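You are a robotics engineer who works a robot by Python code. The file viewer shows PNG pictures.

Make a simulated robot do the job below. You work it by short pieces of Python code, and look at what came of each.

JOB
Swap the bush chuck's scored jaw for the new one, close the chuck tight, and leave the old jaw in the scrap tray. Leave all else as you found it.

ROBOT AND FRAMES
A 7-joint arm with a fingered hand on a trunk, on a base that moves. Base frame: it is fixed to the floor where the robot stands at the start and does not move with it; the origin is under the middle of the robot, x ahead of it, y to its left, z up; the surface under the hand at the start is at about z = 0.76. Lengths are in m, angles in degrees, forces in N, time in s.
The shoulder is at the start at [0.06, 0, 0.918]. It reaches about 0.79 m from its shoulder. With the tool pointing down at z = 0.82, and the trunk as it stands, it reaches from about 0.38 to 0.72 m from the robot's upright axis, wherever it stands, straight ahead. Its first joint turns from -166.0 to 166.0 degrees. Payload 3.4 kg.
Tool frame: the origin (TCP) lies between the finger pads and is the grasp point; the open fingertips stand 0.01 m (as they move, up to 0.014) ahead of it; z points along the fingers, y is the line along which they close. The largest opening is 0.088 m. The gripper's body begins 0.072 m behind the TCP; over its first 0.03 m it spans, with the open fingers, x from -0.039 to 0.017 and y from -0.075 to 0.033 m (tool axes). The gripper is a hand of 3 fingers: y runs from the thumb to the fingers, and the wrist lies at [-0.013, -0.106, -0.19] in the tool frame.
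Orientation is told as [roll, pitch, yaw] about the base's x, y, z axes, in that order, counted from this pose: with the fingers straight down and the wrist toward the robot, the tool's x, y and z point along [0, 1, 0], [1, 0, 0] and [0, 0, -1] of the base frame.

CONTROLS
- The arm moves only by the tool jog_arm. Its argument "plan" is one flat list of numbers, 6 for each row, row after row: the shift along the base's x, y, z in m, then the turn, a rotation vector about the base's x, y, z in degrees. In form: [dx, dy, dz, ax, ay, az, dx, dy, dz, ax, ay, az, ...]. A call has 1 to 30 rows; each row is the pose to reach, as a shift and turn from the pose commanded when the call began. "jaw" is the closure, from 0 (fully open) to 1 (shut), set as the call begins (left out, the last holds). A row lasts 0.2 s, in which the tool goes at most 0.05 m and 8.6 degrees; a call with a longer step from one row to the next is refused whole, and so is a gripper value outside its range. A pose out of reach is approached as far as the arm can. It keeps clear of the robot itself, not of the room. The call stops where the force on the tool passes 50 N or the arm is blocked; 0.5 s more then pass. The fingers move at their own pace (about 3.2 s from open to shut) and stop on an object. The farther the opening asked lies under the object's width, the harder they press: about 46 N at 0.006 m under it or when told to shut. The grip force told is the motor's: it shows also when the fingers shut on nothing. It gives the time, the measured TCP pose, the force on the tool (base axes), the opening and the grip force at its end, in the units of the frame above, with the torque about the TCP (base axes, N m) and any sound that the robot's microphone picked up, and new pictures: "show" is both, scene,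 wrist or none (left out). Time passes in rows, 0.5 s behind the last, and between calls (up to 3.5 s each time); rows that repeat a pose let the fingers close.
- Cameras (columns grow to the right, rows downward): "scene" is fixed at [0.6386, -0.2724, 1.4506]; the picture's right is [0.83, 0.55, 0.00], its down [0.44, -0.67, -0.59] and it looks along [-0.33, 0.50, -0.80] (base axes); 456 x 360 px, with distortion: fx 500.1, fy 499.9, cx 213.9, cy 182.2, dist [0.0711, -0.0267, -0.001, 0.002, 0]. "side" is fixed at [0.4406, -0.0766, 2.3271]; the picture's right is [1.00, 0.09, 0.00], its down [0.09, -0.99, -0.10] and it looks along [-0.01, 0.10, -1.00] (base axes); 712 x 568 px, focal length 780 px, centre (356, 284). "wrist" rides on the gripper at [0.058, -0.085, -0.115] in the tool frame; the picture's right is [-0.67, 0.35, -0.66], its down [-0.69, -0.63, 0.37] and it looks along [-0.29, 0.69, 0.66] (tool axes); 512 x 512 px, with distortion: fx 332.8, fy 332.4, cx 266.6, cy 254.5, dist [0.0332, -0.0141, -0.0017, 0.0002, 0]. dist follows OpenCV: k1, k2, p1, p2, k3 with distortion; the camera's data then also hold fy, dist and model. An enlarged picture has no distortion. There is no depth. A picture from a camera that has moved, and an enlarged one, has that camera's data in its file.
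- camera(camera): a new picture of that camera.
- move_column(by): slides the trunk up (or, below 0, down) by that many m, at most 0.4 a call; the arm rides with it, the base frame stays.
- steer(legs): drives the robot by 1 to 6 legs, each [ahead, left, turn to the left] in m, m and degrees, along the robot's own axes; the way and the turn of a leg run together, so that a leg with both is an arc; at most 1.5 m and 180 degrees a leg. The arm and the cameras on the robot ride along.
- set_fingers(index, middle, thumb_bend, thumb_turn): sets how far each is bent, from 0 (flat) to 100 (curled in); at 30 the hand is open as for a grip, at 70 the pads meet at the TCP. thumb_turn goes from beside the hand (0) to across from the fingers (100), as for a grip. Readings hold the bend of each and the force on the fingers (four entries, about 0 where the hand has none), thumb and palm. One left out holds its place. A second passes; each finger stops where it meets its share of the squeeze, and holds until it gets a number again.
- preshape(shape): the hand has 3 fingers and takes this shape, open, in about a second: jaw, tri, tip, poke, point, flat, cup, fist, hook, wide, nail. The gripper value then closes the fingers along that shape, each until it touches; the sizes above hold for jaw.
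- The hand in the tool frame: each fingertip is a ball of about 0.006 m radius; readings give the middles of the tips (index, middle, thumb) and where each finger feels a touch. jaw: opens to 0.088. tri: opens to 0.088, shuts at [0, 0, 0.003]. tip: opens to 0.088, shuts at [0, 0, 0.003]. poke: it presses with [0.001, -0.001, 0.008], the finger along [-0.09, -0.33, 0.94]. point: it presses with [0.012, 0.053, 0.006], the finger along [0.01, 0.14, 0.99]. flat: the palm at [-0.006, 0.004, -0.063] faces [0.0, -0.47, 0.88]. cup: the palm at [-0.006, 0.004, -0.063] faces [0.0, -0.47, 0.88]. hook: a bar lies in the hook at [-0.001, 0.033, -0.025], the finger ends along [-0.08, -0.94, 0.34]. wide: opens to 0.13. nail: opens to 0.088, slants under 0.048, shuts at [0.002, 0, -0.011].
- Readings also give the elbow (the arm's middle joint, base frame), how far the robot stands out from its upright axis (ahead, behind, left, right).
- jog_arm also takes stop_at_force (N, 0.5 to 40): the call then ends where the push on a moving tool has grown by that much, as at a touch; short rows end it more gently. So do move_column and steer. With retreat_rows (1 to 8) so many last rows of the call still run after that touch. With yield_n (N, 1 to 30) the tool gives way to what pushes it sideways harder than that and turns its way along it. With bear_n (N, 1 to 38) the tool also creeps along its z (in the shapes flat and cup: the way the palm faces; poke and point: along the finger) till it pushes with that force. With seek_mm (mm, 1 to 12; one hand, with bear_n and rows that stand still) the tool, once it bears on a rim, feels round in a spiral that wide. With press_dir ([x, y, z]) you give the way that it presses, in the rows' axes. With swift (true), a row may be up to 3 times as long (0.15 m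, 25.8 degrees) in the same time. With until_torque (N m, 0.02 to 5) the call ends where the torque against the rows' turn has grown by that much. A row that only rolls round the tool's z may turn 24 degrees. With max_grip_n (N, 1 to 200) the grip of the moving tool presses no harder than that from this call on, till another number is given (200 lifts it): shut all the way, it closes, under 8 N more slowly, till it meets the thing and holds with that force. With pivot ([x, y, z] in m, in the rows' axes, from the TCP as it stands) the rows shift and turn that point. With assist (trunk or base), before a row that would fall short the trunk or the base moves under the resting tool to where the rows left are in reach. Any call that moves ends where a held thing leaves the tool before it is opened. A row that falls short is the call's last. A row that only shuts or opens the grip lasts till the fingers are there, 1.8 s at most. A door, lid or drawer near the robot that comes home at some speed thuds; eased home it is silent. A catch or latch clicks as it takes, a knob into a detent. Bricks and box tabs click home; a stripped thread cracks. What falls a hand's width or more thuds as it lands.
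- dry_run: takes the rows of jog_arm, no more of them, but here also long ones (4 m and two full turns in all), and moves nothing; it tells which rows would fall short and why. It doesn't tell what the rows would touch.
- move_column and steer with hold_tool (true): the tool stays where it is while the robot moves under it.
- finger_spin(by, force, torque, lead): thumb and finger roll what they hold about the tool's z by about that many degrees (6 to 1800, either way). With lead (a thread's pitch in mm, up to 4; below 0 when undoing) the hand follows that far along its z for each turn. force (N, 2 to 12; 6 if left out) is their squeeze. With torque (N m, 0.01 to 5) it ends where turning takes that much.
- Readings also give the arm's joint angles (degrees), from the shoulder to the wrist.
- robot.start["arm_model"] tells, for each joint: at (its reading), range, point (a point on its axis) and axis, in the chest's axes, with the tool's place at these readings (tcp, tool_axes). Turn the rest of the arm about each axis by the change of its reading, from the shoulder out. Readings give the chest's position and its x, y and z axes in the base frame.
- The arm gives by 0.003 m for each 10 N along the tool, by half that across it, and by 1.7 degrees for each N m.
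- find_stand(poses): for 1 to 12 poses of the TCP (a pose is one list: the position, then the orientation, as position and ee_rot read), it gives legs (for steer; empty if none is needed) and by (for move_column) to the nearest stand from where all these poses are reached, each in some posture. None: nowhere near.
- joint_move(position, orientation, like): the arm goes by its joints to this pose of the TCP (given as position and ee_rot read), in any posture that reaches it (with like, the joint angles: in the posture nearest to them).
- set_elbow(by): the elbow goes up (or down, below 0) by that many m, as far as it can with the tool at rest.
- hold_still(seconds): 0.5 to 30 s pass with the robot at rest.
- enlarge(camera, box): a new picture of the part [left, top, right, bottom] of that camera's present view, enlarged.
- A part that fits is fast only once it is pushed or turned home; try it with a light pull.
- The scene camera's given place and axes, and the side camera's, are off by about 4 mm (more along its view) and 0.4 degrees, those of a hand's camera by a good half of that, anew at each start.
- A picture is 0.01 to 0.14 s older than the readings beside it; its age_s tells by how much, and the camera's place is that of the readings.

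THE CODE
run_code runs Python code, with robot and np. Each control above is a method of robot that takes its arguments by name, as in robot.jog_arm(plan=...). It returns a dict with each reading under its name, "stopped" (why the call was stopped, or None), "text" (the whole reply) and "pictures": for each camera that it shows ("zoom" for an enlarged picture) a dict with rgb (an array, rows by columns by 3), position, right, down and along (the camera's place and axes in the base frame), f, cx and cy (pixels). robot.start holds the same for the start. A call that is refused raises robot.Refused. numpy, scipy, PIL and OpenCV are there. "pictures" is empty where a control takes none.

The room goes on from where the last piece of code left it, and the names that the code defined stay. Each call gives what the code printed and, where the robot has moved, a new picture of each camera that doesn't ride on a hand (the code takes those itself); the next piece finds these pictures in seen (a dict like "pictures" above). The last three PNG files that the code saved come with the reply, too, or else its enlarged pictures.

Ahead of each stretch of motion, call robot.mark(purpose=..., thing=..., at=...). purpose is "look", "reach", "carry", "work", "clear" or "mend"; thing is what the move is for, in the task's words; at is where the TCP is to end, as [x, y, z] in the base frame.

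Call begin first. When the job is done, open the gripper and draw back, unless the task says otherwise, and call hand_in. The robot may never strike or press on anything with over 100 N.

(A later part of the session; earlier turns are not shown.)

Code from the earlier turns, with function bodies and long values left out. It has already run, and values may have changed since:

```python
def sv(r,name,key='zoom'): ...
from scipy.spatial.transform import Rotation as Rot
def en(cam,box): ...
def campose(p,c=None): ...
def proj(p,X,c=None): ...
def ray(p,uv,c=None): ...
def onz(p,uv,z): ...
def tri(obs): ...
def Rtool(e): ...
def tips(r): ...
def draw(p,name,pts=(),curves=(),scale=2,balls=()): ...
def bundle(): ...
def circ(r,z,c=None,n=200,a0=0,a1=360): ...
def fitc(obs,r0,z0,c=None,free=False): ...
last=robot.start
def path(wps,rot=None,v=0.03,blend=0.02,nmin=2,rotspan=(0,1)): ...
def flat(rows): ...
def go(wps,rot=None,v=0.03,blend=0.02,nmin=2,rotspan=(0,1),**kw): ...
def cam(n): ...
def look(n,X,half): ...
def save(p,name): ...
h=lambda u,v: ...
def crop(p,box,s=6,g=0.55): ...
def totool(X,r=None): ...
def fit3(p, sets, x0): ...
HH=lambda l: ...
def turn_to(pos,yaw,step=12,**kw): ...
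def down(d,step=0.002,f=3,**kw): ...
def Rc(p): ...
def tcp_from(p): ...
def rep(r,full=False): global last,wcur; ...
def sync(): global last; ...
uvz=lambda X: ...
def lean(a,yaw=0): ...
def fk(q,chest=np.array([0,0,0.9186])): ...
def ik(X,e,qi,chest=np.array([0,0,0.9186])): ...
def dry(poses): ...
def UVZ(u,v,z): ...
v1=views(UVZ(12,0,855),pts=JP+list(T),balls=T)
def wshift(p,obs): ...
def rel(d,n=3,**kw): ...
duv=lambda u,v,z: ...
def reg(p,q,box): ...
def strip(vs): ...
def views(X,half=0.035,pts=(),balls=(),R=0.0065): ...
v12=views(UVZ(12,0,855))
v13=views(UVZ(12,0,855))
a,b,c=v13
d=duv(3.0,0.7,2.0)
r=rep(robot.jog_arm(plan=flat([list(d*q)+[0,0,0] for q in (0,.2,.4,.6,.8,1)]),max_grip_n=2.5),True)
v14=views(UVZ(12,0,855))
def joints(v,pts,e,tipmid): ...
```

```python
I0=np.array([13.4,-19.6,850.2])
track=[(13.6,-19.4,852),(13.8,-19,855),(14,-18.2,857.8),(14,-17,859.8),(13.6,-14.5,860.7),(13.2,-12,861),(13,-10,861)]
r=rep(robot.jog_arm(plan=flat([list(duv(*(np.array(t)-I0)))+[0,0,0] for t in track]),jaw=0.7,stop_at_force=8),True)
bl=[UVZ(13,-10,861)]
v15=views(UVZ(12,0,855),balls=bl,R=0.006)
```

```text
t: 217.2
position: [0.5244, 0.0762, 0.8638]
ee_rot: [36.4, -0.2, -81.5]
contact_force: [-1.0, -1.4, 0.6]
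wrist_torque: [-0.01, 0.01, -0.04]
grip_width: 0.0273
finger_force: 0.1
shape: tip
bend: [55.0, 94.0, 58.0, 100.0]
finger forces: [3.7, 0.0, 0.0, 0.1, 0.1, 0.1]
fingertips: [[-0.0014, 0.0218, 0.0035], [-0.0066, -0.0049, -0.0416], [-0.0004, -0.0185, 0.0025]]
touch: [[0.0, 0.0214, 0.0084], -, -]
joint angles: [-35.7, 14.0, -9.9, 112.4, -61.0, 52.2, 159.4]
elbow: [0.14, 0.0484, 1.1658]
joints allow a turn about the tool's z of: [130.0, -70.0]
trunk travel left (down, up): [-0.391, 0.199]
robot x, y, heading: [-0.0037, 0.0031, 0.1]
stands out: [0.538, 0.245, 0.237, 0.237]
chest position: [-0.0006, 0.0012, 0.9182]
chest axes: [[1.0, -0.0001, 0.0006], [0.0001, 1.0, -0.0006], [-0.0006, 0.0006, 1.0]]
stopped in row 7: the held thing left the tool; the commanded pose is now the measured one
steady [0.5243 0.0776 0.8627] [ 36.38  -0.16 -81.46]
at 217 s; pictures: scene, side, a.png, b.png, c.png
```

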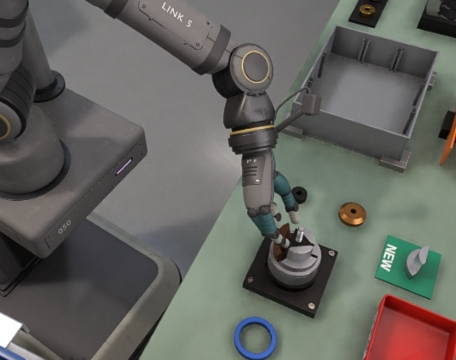

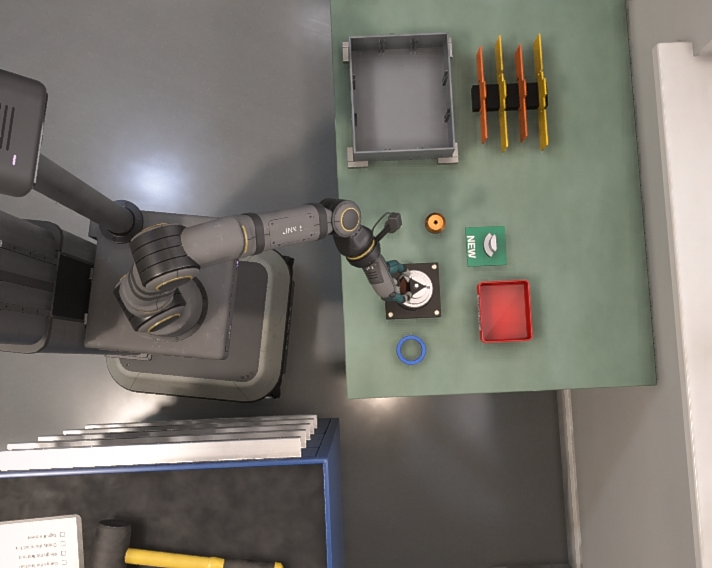

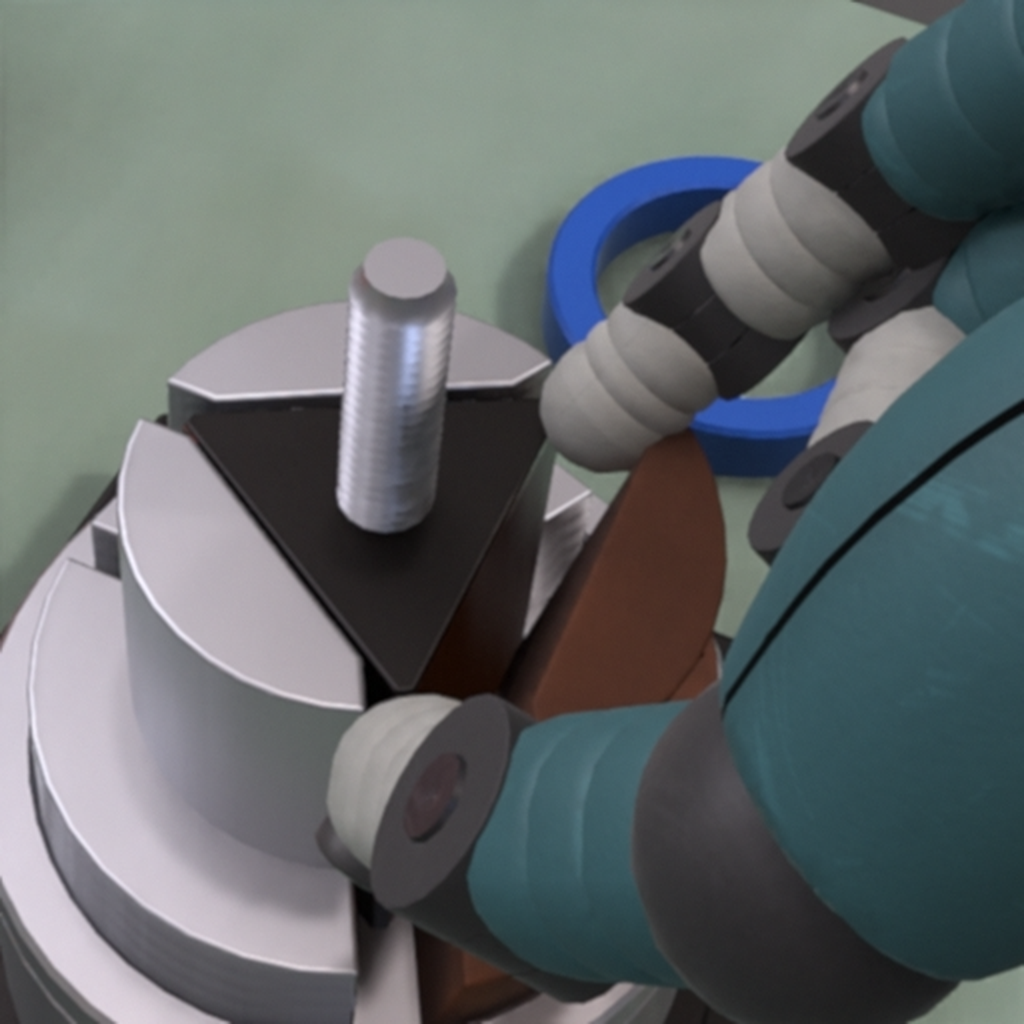

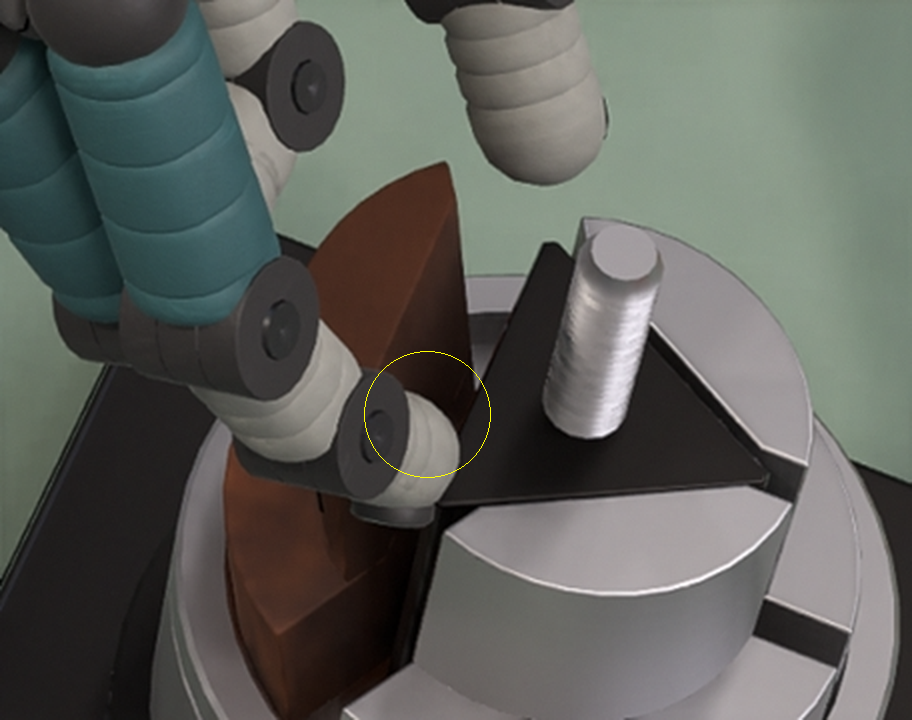

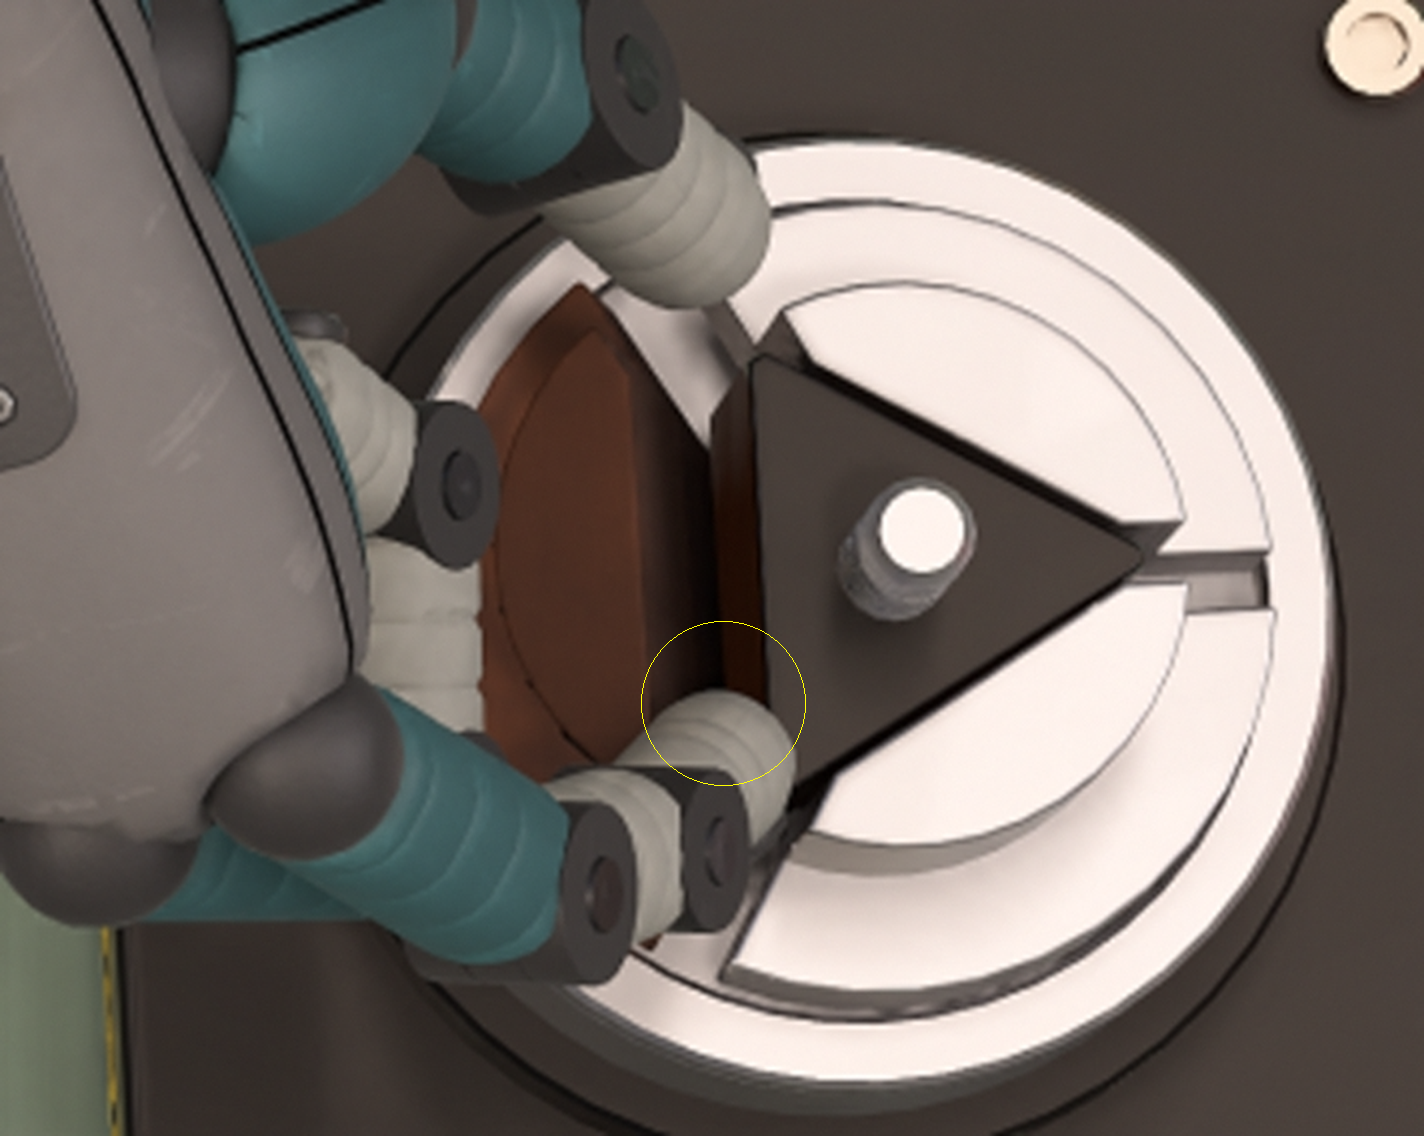

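```python
from scipy.spatial.transform import Slerp
a,b,c=v15
for n,s_,d_ in (('top+',(446,161),(597,329)),('in+',(454,203),(630,377)),('index',(396,453),(714,772)),('thumb',(541,120),(684,222))):
    X,e=tri([(b,h(*s_)),(c,h(*d_))]); print(n,uvz(X),e)
TI=np.array([0,0.0193,0.003])
for ef in ([0,-20,3],[0,-15,3]):
  for ch in (0.9186,0.85):
    print(ef,ch)
    S=Slerp([0,1],Rot.from_euler('xyz',[last['ee_rot'],ef],degrees=True)); q=np.array(last['joint angles'])
    for t in np.linspace(0,1,7):
        e=S(t).as_euler('xyz',degrees=True); X=UVZ(13,-6,861)-Rtool(e)@TI; q,err,pp=ik(X,e,q,np.array([0,0,ch])); print('  ',e.round(0),q,err,pp,uvz(X+Rtool(e)@np.array([0,-.0193,.003])),uvz(X+Rtool(e)@np.array([0,.0258,-.0064])))
    for X in ([0.50,0.065,0.90],[0.6,0.0,0.92],[0.73,0.04,0.81],[0.69,0.178,0.805],[0.52,0.13,0.9]):
        q,err,pp=ik(np.array(X),ef,q,np.array([0,0,ch])); print('     ',X,q,err,pp)
```

```text
top+ [ 21.1  17.9 860.5] [np.float64(0.4), np.float64(0.4)]
in+ [ 18.8  14.3 859.5] [np.float64(0.4), np.float64(0.4)]
index [ 14.1 -15.  860.7] [np.float64(0.2), np.float64(0.2)]
thumb [ 14.3  25.4 861.9] [np.float64(0.2), np.float64(0.2)]
[0, -20, 3] 0.9186
   [ 36.  -0. -81.] [-36.  14. -10. 112. -61.  53. 160.] 0.0 [[0.143, 0.052, 1.163], [0.388, 0.169, 1.008]] [ 13.3  32.6 860.9] [ 18.5 -12.5 868.6]
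   [ 33.  -7. -69.] [-36.  11. -10. 118. -71.  47. 155.] 0.0 [[0.131, 0.043, 1.168], [0.37, 0.154, 1.0]] [ 21.6  31.3 856.5] [ 16.8 -12.6 869.6]
   [ 29. -12. -56.] [-35.   8. -11. 124. -81.  41. 150.] 0.0 [[0.12, 0.033, 1.172], [0.356, 0.135, 0.994]] [ 29.6  27.8 852.7] [ 15.  -12.1 870.5]
   [ 23. -17. -42.] [-34.   5. -12. 128. -93.  34. 146.] 0.0 [[0.11, 0.024, 1.176], [0.346, 0.113, 0.99]] [ 36.8  22.3 849.8] [ 13.4 -11.1 871.2]
   [ 15. -20. -27.] [ -32.    2.  -14.  131. -106.   26.  142.] 0.0 [[0.102, 0.015, 1.178], [0.341, 0.089, 0.99]] [ 42.7  15.  847.9] [ 12.   -9.8 871.7]
   [  8. -21. -12.] [ -29.    1.  -16.  132. -122.   18.  142.] 0.0 [[0.096, 0.008, 1.179], [0.341, 0.064, 0.993]] [ 46.9   6.5 847.3] [ 10.8  -8.1 872. ]
   [ -0. -20.   3.] [ -27.   -0.  -19.  132. -152.    9.  155.] 0.0 [[0.094, 0.004, 1.179], [0.347, 0.041, 0.999]] [ 49.1  -2.8 847.8] [ 10.1  -6.3 872.1]
      [0.5, 0.065, 0.9] [-32.  -8. -22. 130. -89.   8.  91.] 0.1 [[0.063, -0.014, 1.181], [0.336, 0.044, 1.042]]
      [0.6, 0.0, 0.92] [ -33.   14.  -40.  105. -115.  -14.  118.] 0.0 [[0.146, 0.028, 1.166], [0.436, -0.021, 1.062]]
      [0.73, 0.04, 0.81] [ -19.   51.  -27.   70. -102.  -13.  119.] 0.0 [[0.275, 0.055, 1.06], [0.566, 0.019, 0.952]]
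      [0.69, 0.178, 0.805] [ -48.   55.  -48.   76. -109.  -11.  147.] 0.0 [[0.231, 0.152, 1.049], [0.526, 0.157, 0.947]]
      [0.52, 0.13, 0.9] [-104.   29.  -96.  122. -101.  -12.  128.] 0.0 [[0.063, 0.129, 1.148], [0.356, 0.109, 1.042]]
[0, -20, 3] 0.85
   [ 36.  -0. -81.] [-36.   8.  -9. 106. -55.  60. 148.] 0.0 [[0.121, 0.036, 1.103], [0.388, 0.169, 1.008]] [ 13.3  32.6 860.9] [ 18.5 -12.5 868.6]
   [ 33.  -7. -69.] [-36.   4.  -9. 112. -62.  53. 140.] 0.0 [[0.107, 0.025, 1.108], [0.37, 0.154, 1.0]] [ 21.6  31.3 856.5] [ 16.8 -12.6 869.6]
   [ 29. -12. -56.] [-35.   0. -10. 118. -69.  45. 132.] 0.0 [[0.092, 0.014, 1.111], [0.356, 0.135, 0.994]] [ 29.6  27.8 852.7] [ 15.  -12.1 870.5]
   [ 23. -17. -42.] [-34.  -3. -12. 123. -75.  37. 123.] 0.0 [[0.08, 0.003, 1.112], [0.346, 0.113, 0.99]] [ 36.8  22.3 849.8] [ 13.4 -11.1 871.2]
   [ 15. -20. -27.] [-33.  -6. -14. 125. -79.  28. 111.] 0.0 [[0.069, -0.005, 1.113], [0.341, 0.089, 0.99]] [ 42.7  15.  847.9] [ 12.   -9.8 871.7]
   [  8. -21. -12.] [-32.  -8. -18. 126. -78.  18.  94.] 0.0 [[0.063, -0.012, 1.113], [0.341, 0.064, 0.993]] [ 46.9   6.5 847.3] [ 10.8  -8.1 872. ]
   [ -0. -20.   3.] [-43.  -9. -33. 125. -61.  11.  61.] 0.0 [[0.063, -0.024, 1.112], [0.347, 0.041, 0.999]] [ 49.1  -2.8 847.8] [ 10.1  -6.3 872.1]
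      [0.5, 0.065, 0.9] [-51. -17. -36. 122. -52.  21.  48.] 0.0 [[0.046, -0.05, 1.108], [0.336, 0.044, 1.042]]
      [0.6, 0.0, 0.92] [-14.   8. -19.  97.  22.  20. -23.] 0.0 [[0.128, 0.005, 1.104], [0.436, -0.021, 1.062]]
      [0.73, 0.04, 0.81] [-10.  43. -13.  66.  27.  15. -20.] 0.0 [[0.261, 0.027, 1.018], [0.566, 0.019, 0.952]]
      [0.69, 0.178, 0.805] [-42.  45. -38.  73.  24.  15.   4.] 0.0 [[0.224, 0.12, 1.017], [0.526, 0.157, 0.947]]
      [0.52, 0.13, 0.9] [-38.  -5. -17. 114. -49.  22.  55.] 0.0 [[0.073, -0.003, 1.113], [0.356, 0.109, 1.042]]
[0, -15, 3] 0.9186
   [ 36.  -0. -81.] [-36.  14. -10. 112. -61.  53. 160.] 0.0 [[0.143, 0.052, 1.163], [0.388, 0.169, 1.008]] [ 13.3  32.6 860.9] [ 18.5 -12.5 868.6]
   [ 33.  -6. -69.] [-36.  11. -10. 118. -69.  47. 153.] 0.0 [[0.131, 0.042, 1.168], [0.371, 0.152, 1.002]] [ 21.9  31.3 856.9] [ 16.6 -12.6 869.6]
   [ 28. -11. -55.] [-35.   7. -11. 123. -78.  40. 146.] 0.0 [[0.119, 0.032, 1.173], [0.359, 0.132, 0.999]] [ 30.1  27.8 853.7] [ 14.7 -12.2 870.4]
   [ 21. -14. -41.] [-33.   4. -13. 127. -87.  32. 138.] 0.0 [[0.109, 0.022, 1.176], [0.351, 0.11, 0.999]] [ 37.5  22.2 851.3] [ 12.9 -11.3 871.1]
   [ 14. -16. -26.] [-31.   2. -15. 129. -95.  23. 130.] 0.0 [[0.101, 0.014, 1.178], [0.349, 0.086, 1.002]] [ 43.5  15.  850.1] [ 11.3 -10.  871.6]
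   [  7. -17. -12.] [ -29.    1.  -17.  129. -100.   14.  119.] 0.0 [[0.097, 0.008, 1.179], [0.352, 0.063, 1.007]] [ 47.8   6.5 850. ] [ 10.   -8.3 871.8]
   [ -0. -15.   3.] [-27.   0. -19. 128. -88.   4.  92.] 0.0 [[0.096, 0.005, 1.179], [0.36, 0.042, 1.015]] [ 50.1  -2.7 851. ] [  9.2  -6.3 871.8]
      [0.5, 0.065, 0.9] [-48.  -8. -37. 126. -50.  12.  51.] 0.0 [[0.07, -0.021, 1.181], [0.349, 0.044, 1.056]]
      [0.6, 0.0, 0.92] [  6.  13.   3. 100.  15.  16. -18.] 0.0 [[0.15, -0.008, 1.166], [0.449, -0.021, 1.076]]
      [0.73, 0.04, 0.81] [ -5.  50.  -5.  64.  13.  14. -10.] 0.0 [[0.281, 0.016, 1.06], [0.579, 0.019, 0.966]]
      [0.69, 0.178, 0.805] [-35.  50. -28.  71.  13.  13.  12.] 0.0 [[0.248, 0.113, 1.064], [0.539, 0.157, 0.961]]
      [0.52, 0.13, 0.9] [-101.   15.  -88.  118.    9.   11.    9.] 0.0 [[0.081, 0.075, 1.17], [0.369, 0.109, 1.056]]
[0, -15, 3] 0.85
   [ 36.  -0. -81.] [-36.   8.  -9. 106. -55.  60. 148.] 0.0 [[0.121, 0.036, 1.103], [0.388, 0.169, 1.008]] [ 13.3  32.6 860.9] [ 18.5 -12.5 868.6]
   [ 33.  -6. -69.] [-35.   4.  -9. 112. -61.  53. 139.] 0.0 [[0.106, 0.025, 1.108], [0.371, 0.152, 1.002]] [ 21.9  31.3 856.9] [ 16.6 -12.6 869.6]
   [ 28. -11. -55.] [-34.   0. -10. 117. -66.  45. 128.] 0.0 [[0.092, 0.013, 1.111], [0.359, 0.132, 0.999]] [ 30.1  27.8 853.7] [ 14.7 -12.2 870.4]
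   [ 21. -14. -41.] [-33.  -3. -12. 121. -69.  36. 116.] 0.0 [[0.08, 0.003, 1.112], [0.351, 0.11, 0.999]] [ 37.5  22.2 851.3] [ 12.9 -11.3 871.1]
   [ 14. -16. -26.] [-32.  -6. -15. 123. -68.  27.  99.] 0.0 [[0.071, -0.005, 1.113], [0.349, 0.086, 1.002]] [ 43.5  15.  850.1] [ 11.3 -10.  871.6]
   [  7. -17. -12.] [-35.  -7. -21. 123. -57.  19.  73.] 0.0 [[0.067, -0.011, 1.113], [0.352, 0.063, 1.007]] [ 47.8   6.5 850. ] [ 10.   -8.3 871.8]
   [ -0. -15.   3.] [-49.  -8. -38. 121. -36.  16.  35.] 0.0 [[0.07, -0.023, 1.112], [0.36, 0.042, 1.015]] [ 50.1  -2.7 851. ] [  9.2  -6.3 871.8]
      [0.5, 0.065, 0.9] [-50. -14. -36. 117. -35.  25.  33.] 0.0 [[0.054, -0.04, 1.11], [0.349, 0.044, 1.056]]
      [0.6, 0.0, 0.92] [-18.  10. -24.  91.  19.  28. -19.] 0.0 [[0.139, 0.01, 1.101], [0.449, -0.021, 1.076]]
      [0.73, 0.04, 0.81] [-12.  46. -18.  59.  25.  25. -15.] 0.0 [[0.27, 0.032, 1.006], [0.579, 0.019, 0.966]]
      [0.69, 0.178, 0.805] [-38.  46. -34.  66.  19.  23.   7.] 0.0 [[0.235, 0.112, 1.012], [0.539, 0.157, 0.961]]
      [0.52, 0.13, 0.9] [-40.  -3. -20. 110. -34.  26.  41.] 0.0 [[0.082, 0.002, 1.112], [0.369, 0.109, 1.056]]
at 217 s; pictures: none, as the robot has not moved
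```

```python
EF=np.array([0,-20,5.])
def swing(d_idx,e1,n,ti=TI,early=1.0,**kw):
    e0=np.array(last['ee_rot']); S=Slerp([0,1],Rot.from_euler('xyz',[e0,e1],degrees=True)); rows=[]
    w=np.ones(n); w[0]=w[-1]=.35; w[1]=w[-2]=.75; s=np.cumsum(w)/w.sum()
    for q in np.clip(s,0,1):
        R=Rtool(S(q).as_euler('xyz',degrees=True))
        rows.append(list(np.array(d_idx)*min(1,q/early)-(R-Rtool(e0))@ti)+list(Rot.from_matrix(R@Rtool(e0).T).as_rotvec(degrees=True)))
    return rep(robot.jog_arm(plan=flat(rows),**kw),True)
em=Slerp([0,1],Rot.from_euler('xyz',[last['ee_rot'],EF],degrees=True))(0.5).as_euler('xyz',degrees=True)
r=swing(duv(-0.8,4.5,0.8),em,16,early=0.4,stop_at_force=8)
bl=[UVZ(13.2,-8,862)]
v16=views(UVZ(12,0,855),balls=bl,R=0.006)
```

```text
t: 220.9
position: [0.5109, 0.0757, 0.8597]
ee_rot: [22.7, -17.0, -41.0]
contact_force: [-2.4, -0.3, 3.7]
wrist_torque: [-0.05, -0.06, -0.03]
grip_width: 0.0252
finger_force: 0.0
shape: tip
bend: [56.0, 93.0, 57.0, 100.0]
finger forces: [4.4, 0.1, 0.0, 0.1, 0.0, 0.0]
fingertips: [[0.0006, 0.0199, 0.0039], [-0.0082, -0.0033, -0.0388], [-0.0004, -0.0185, 0.0025]]
touch: [[-0.0007, 0.0213, 0.0092], -, -]
joint angles: [-33.6, 4.1, -12.7, 128.6, -94.1, 33.1, 145.9]
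elbow: [0.1055, 0.0224, 1.1731]
joints allow a turn about the tool's z of: [160.0, -30.0]
trunk travel left (down, up): [-0.391, 0.199]
robot x, y, heading: [-0.0037, 0.0031, 0.1]
stands out: [0.539, 0.245, 0.237, 0.237]
chest position: [-0.0014, 0.0002, 0.9177]
chest axes: [[1.0, 0.0, 0.0009], [0.0, 1.0, -0.0007], [-0.0009, 0.0007, 1.0]]
steady [0.5122 0.0755 0.8594] [ 22.7  -17.01 -41.04]
at 221 s; pictures: scene, side, a.png, b.png, c.png
```

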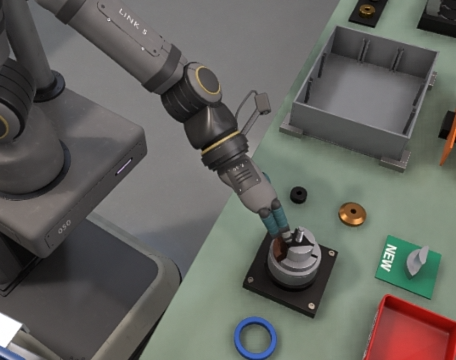

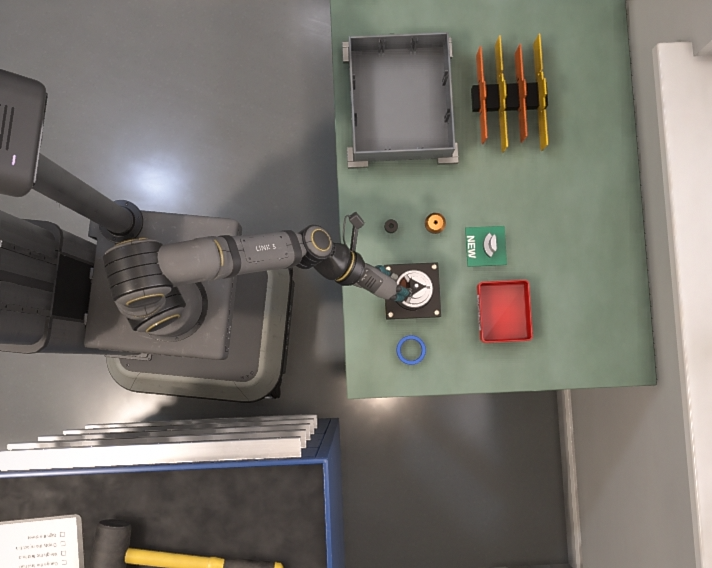

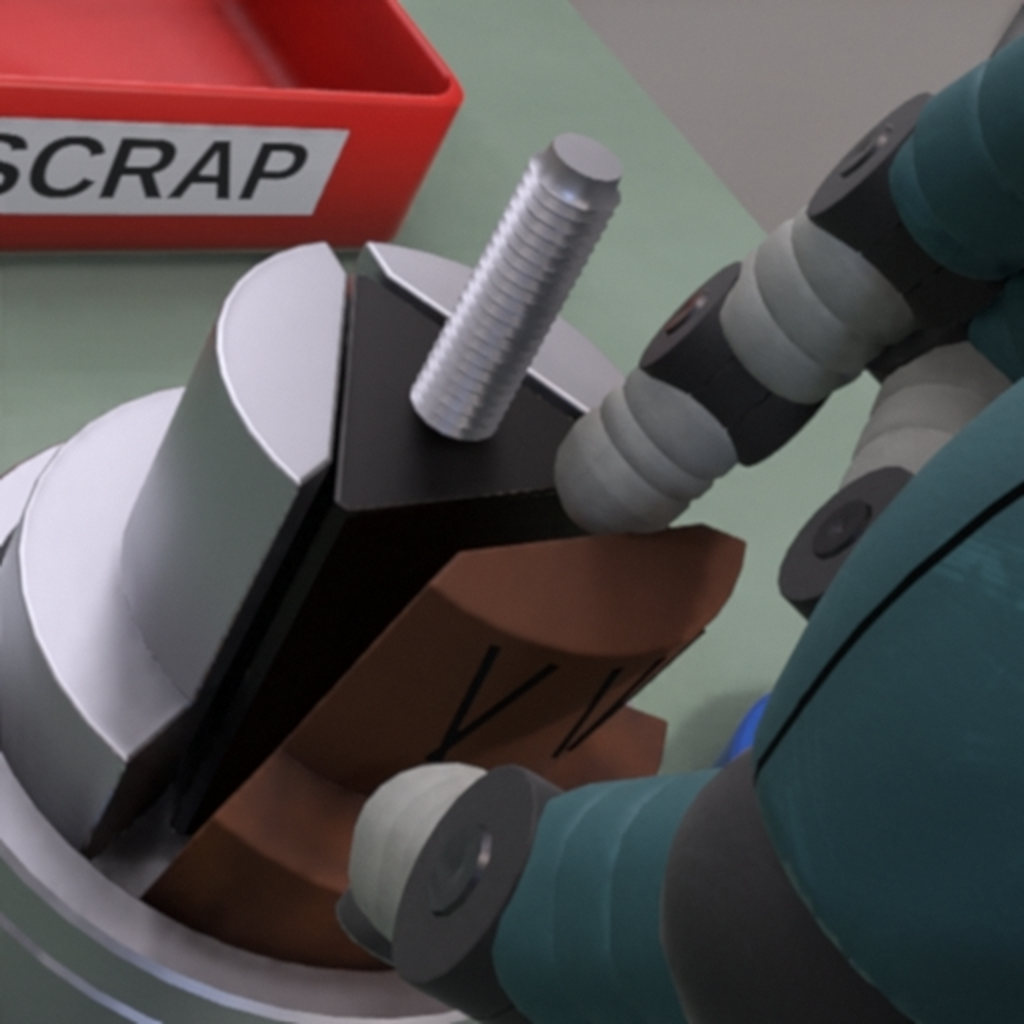

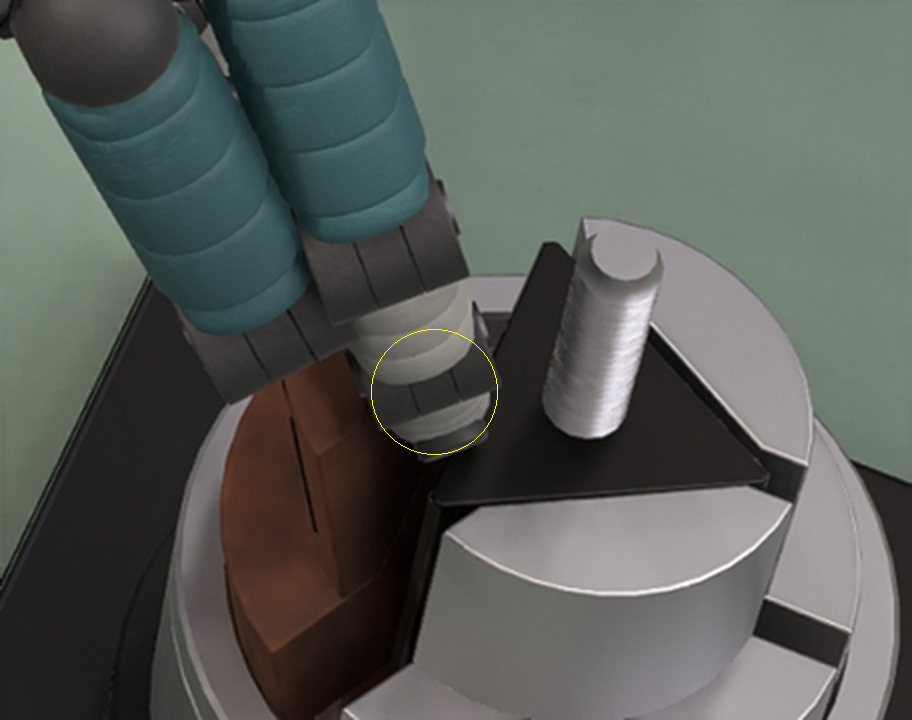

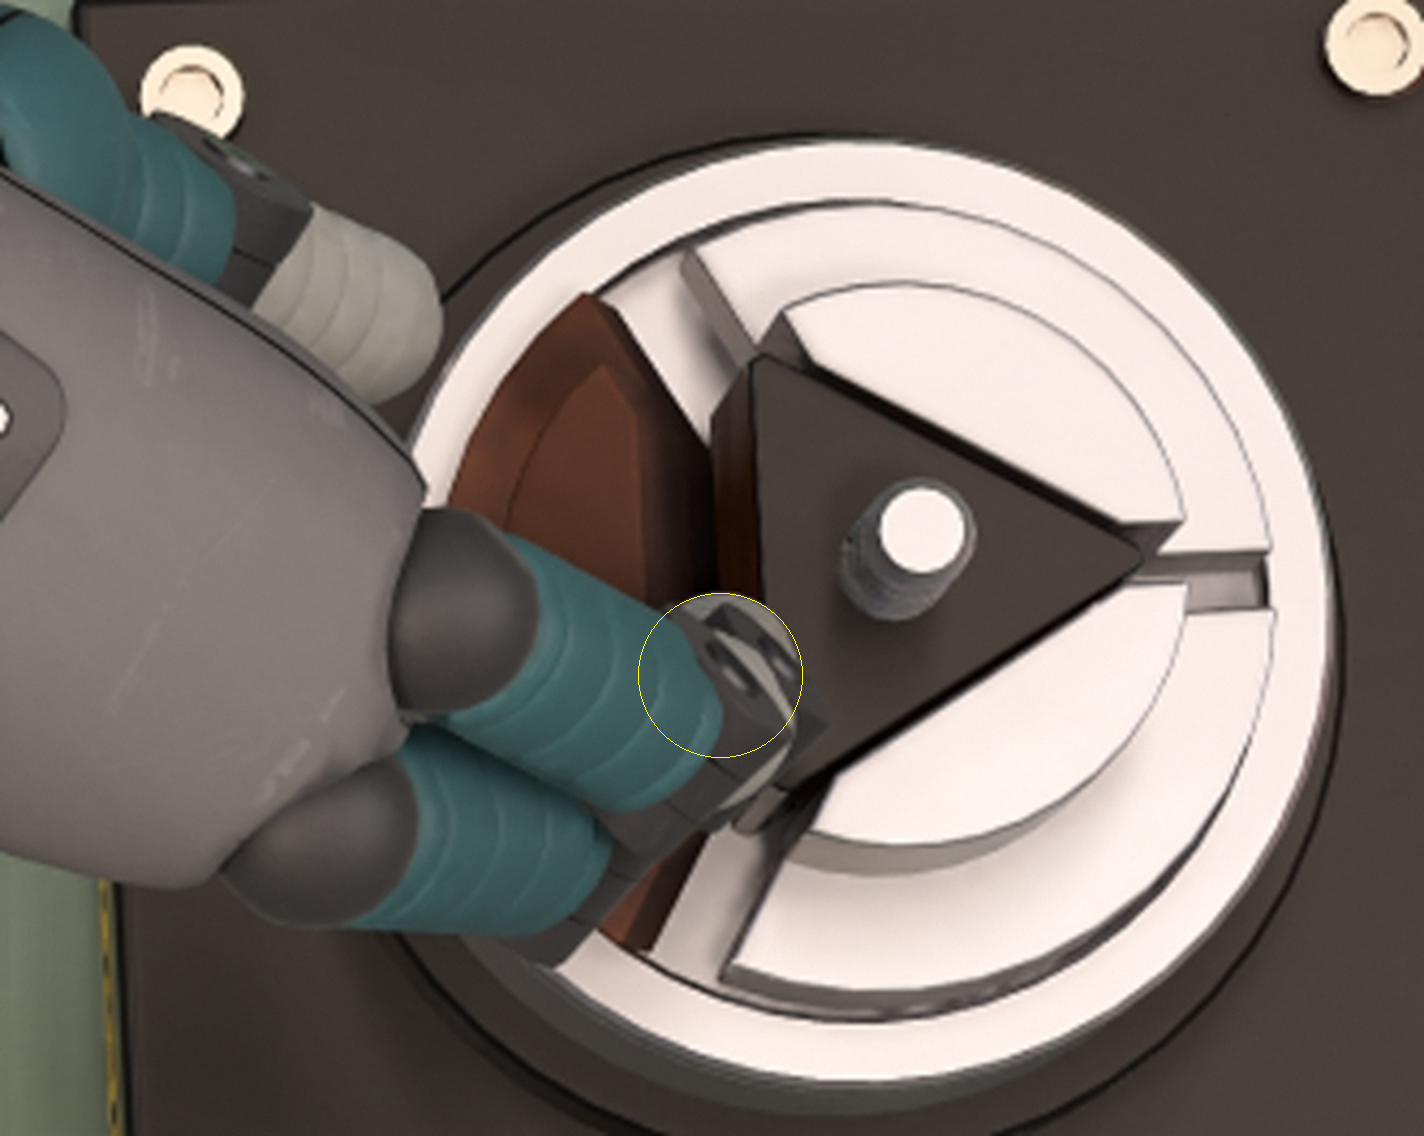

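```python
r=rep(robot.move_column(by=-0.11,hold_tool=True,stop_at_force=12),True)
v17=views(UVZ(12,0,855),balls=bl,R=0.006)
```

```text
t: 228.5
position: [0.5125, 0.0743, 0.8589]
ee_rot: [22.7, -17.1, -41.0]
contact_force: [-0.4, -0.4, 1.5]
wrist_torque: [-0.03, -0.03, -0.04]
grip_width: 0.0248
finger_force: 0.1
shape: tip
bend: [57.0, 93.0, 57.0, 100.0]
finger forces: [2.4, 0.0, 0.0, 0.1, 0.0, 0.0]
fingertips: [[-0.0001, 0.0188, 0.0037], [-0.0082, -0.0033, -0.0388], [-0.0004, -0.0185, 0.0025]]
touch: [[-0.0002, 0.0197, 0.0086], -, -]
joint angles: [-36.1, -7.2, -14.1, 118.3, -67.2, 39.3, 110.9]
elbow: [0.0652, -0.0047, 1.0699]
trunk travel left (down, up): [-0.281, 0.309]
robot x, y, heading: [-0.0037, 0.0031, 0.1]
stands out: [0.539, 0.245, 0.237, 0.237]
chest position: [-0.0008, 0.0003, 0.809]
chest axes: [[1.0, 0.0, 0.0008], [0.0, 1.0, -0.0006], [-0.0008, 0.0006, 1.0]]
steady [0.5127 0.0745 0.8591] [ 22.69 -17.11 -41.01]
at 229 s; pictures: scene, side, a.png, b.png, c.png
```

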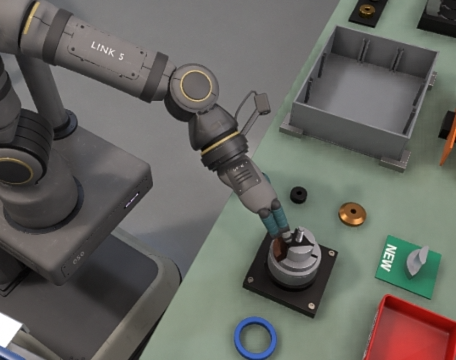

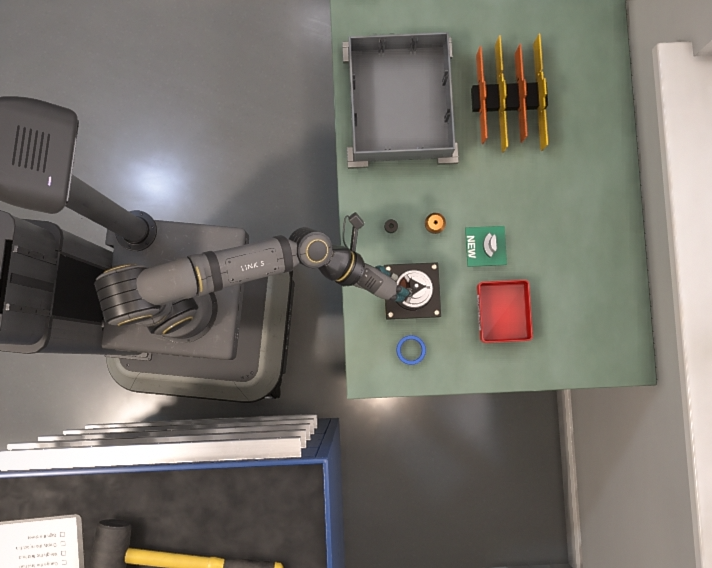

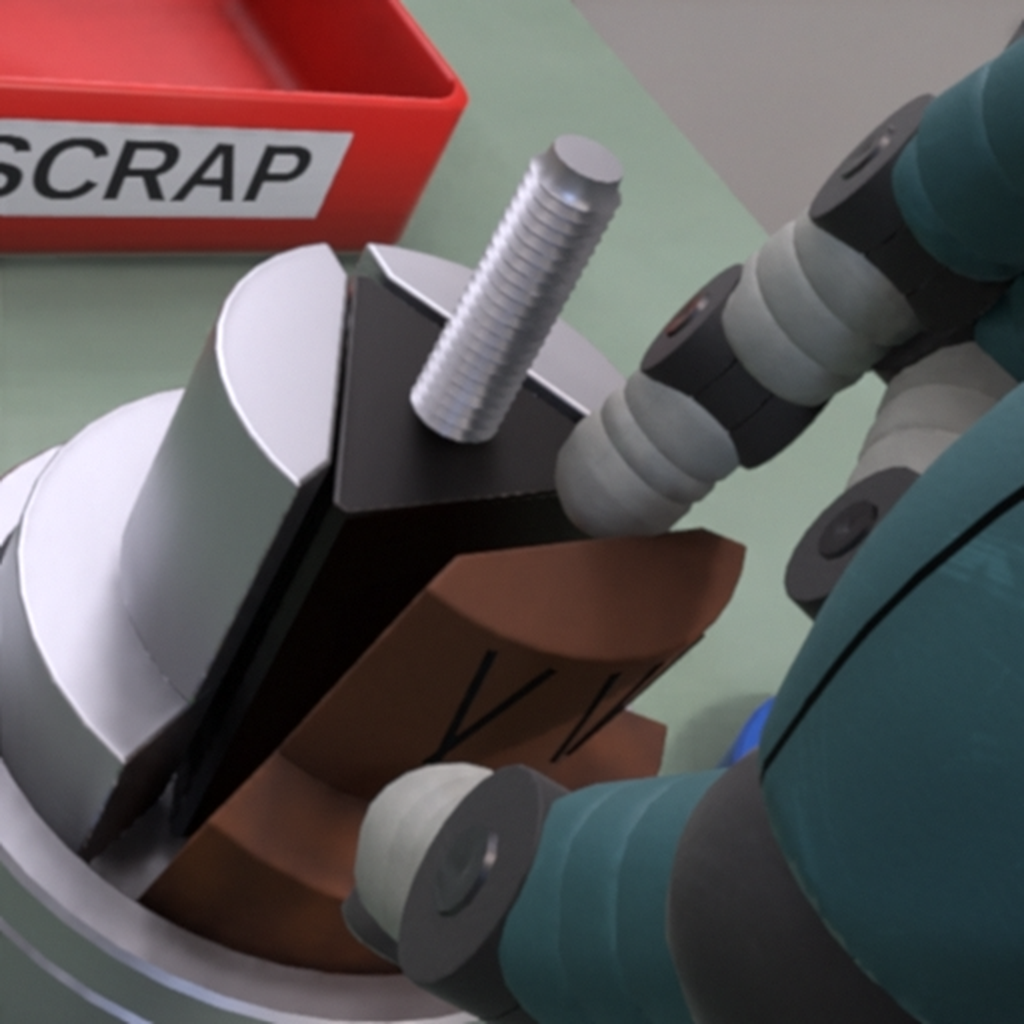

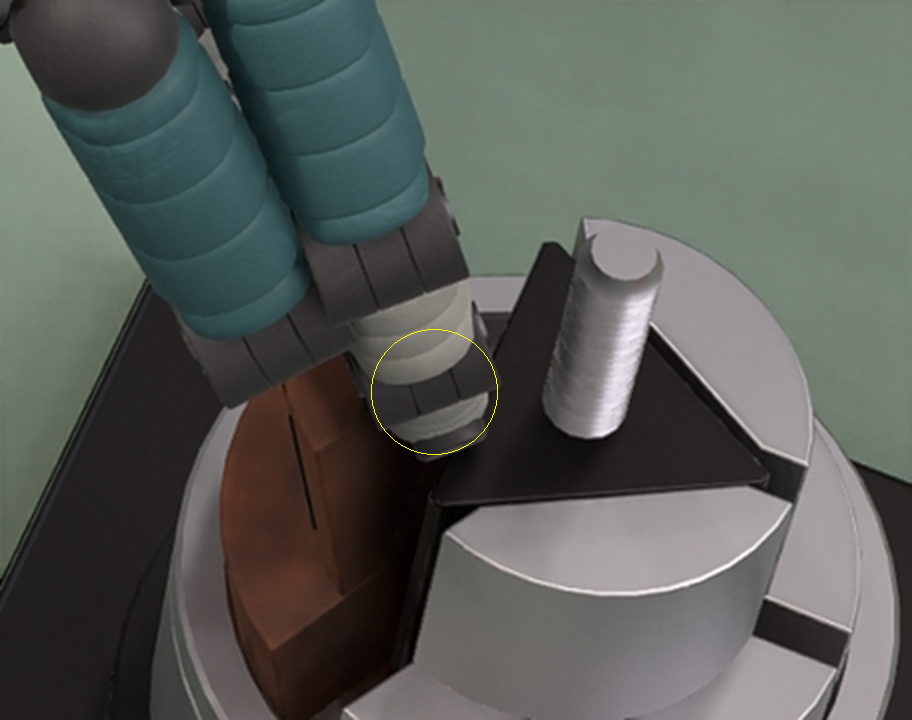

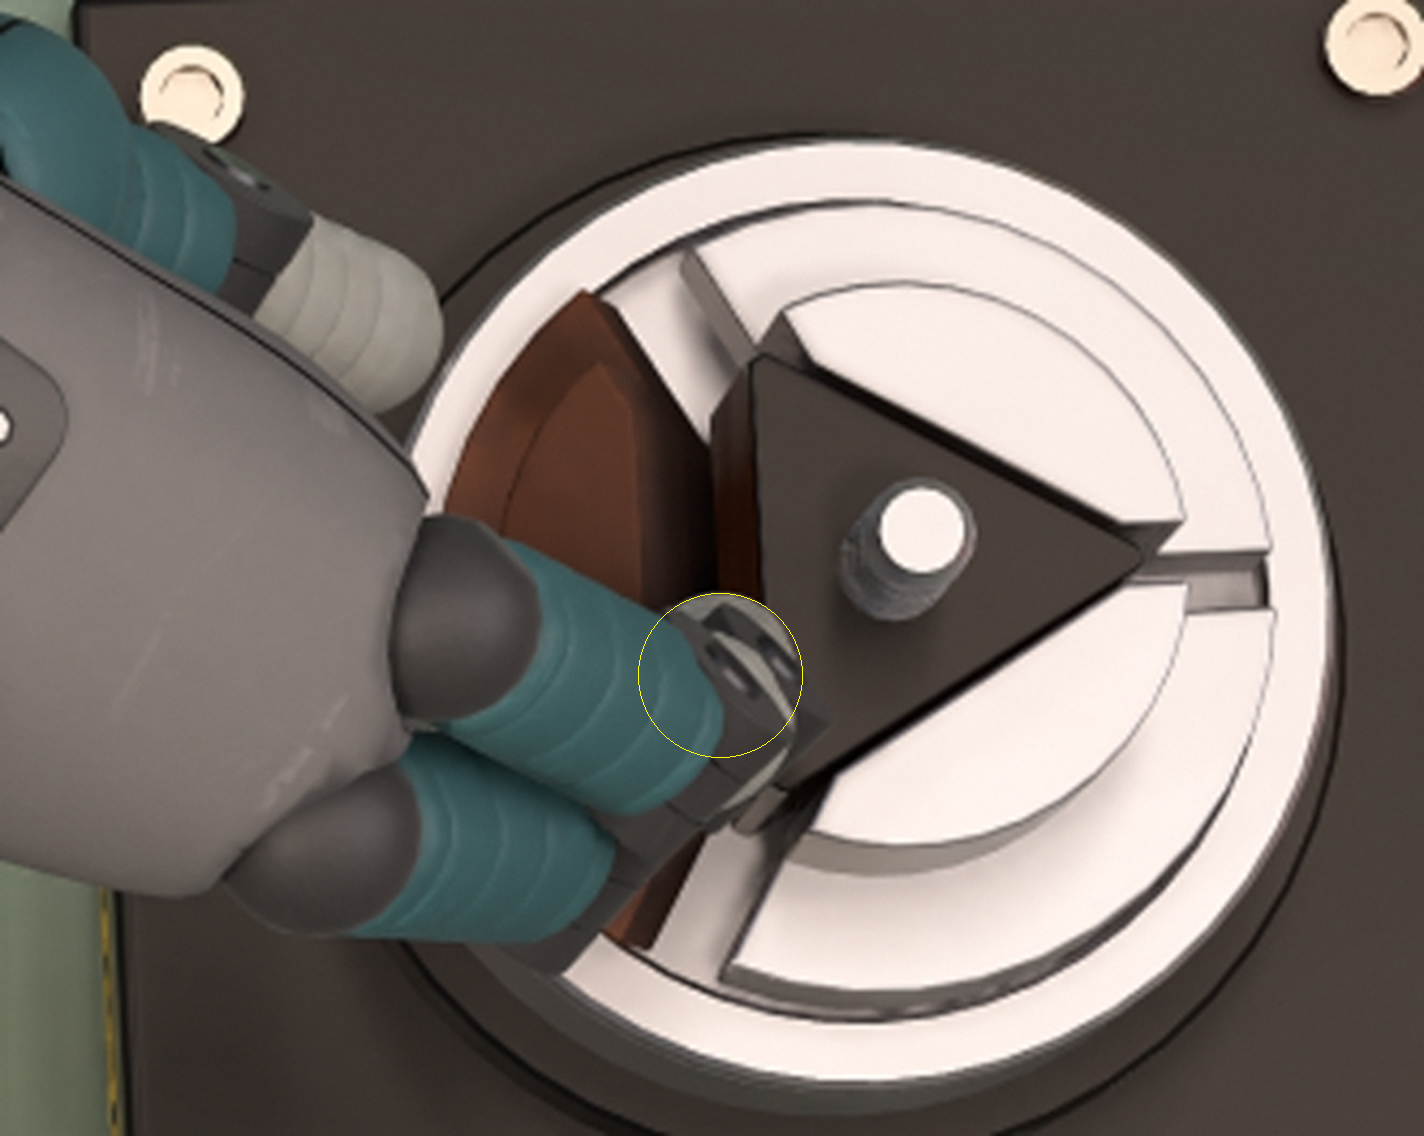

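```python
r=swing(duv(1.3,5.5,-0.5),[0,-20,6.5],16,ti=np.array([0,.0187,.0035]),stop_at_force=8)
bl=[UVZ(14.3,-2.5,860)]
v18=views(UVZ(12,0,855),balls=bl,R=0.006)
print([uvz(t) for t in tips(r)])
```

```text
t: 232.5
position: [0.507, 0.066, 0.855]
ee_rot: [-0.2, -20.0, 6.9]
contact_force: [0.6, 0.8, 0.6]
wrist_torque: [0.02, -0.02, -0.03]
grip_width: 0.0273
finger_force: 0.0
shape: tip
bend: [60.0, 93.0, 57.0, 100.0]
finger forces: [0.4, 0.0, 0.1, 0.1, 0.0, 0.0]
fingertips: [[-0.0004, 0.0166, 0.0025], [-0.0082, -0.0033, -0.0388], [-0.0006, -0.0206, 0.0022]]
touch: [[0.0003, 0.0117, 0.0031], -, -]
joint angles: [-52.0, -14.8, -39.8, 120.6, -39.8, 16.7, 34.0]
elbow: [0.0516, -0.0454, 1.0673]
joints allow a turn about the tool's z of: [170.0, -160.0]
trunk travel left (down, up): [-0.281, 0.309]
robot x, y, heading: [-0.0037, 0.0031, 0.1]
stands out: [0.536, 0.245, 0.237, 0.237]
chest position: [-0.0006, 0.0002, 0.8089]
chest axes: [[1.0, 0.0, 0.0005], [0.0, 1.0, -0.0005], [-0.0005, 0.0005, 1.0]]
steady [0.5074 0.0663 0.8559] [ -0.15 -20.     6.81]
[array([ 18.2,  -0.5, 859.2]), array([ 51.2,  -7.5, 891.2]), array([ 53.2,   0.1, 846.8])]
at 233 s; pictures: scene, side, a.png, b.png, c.png
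```

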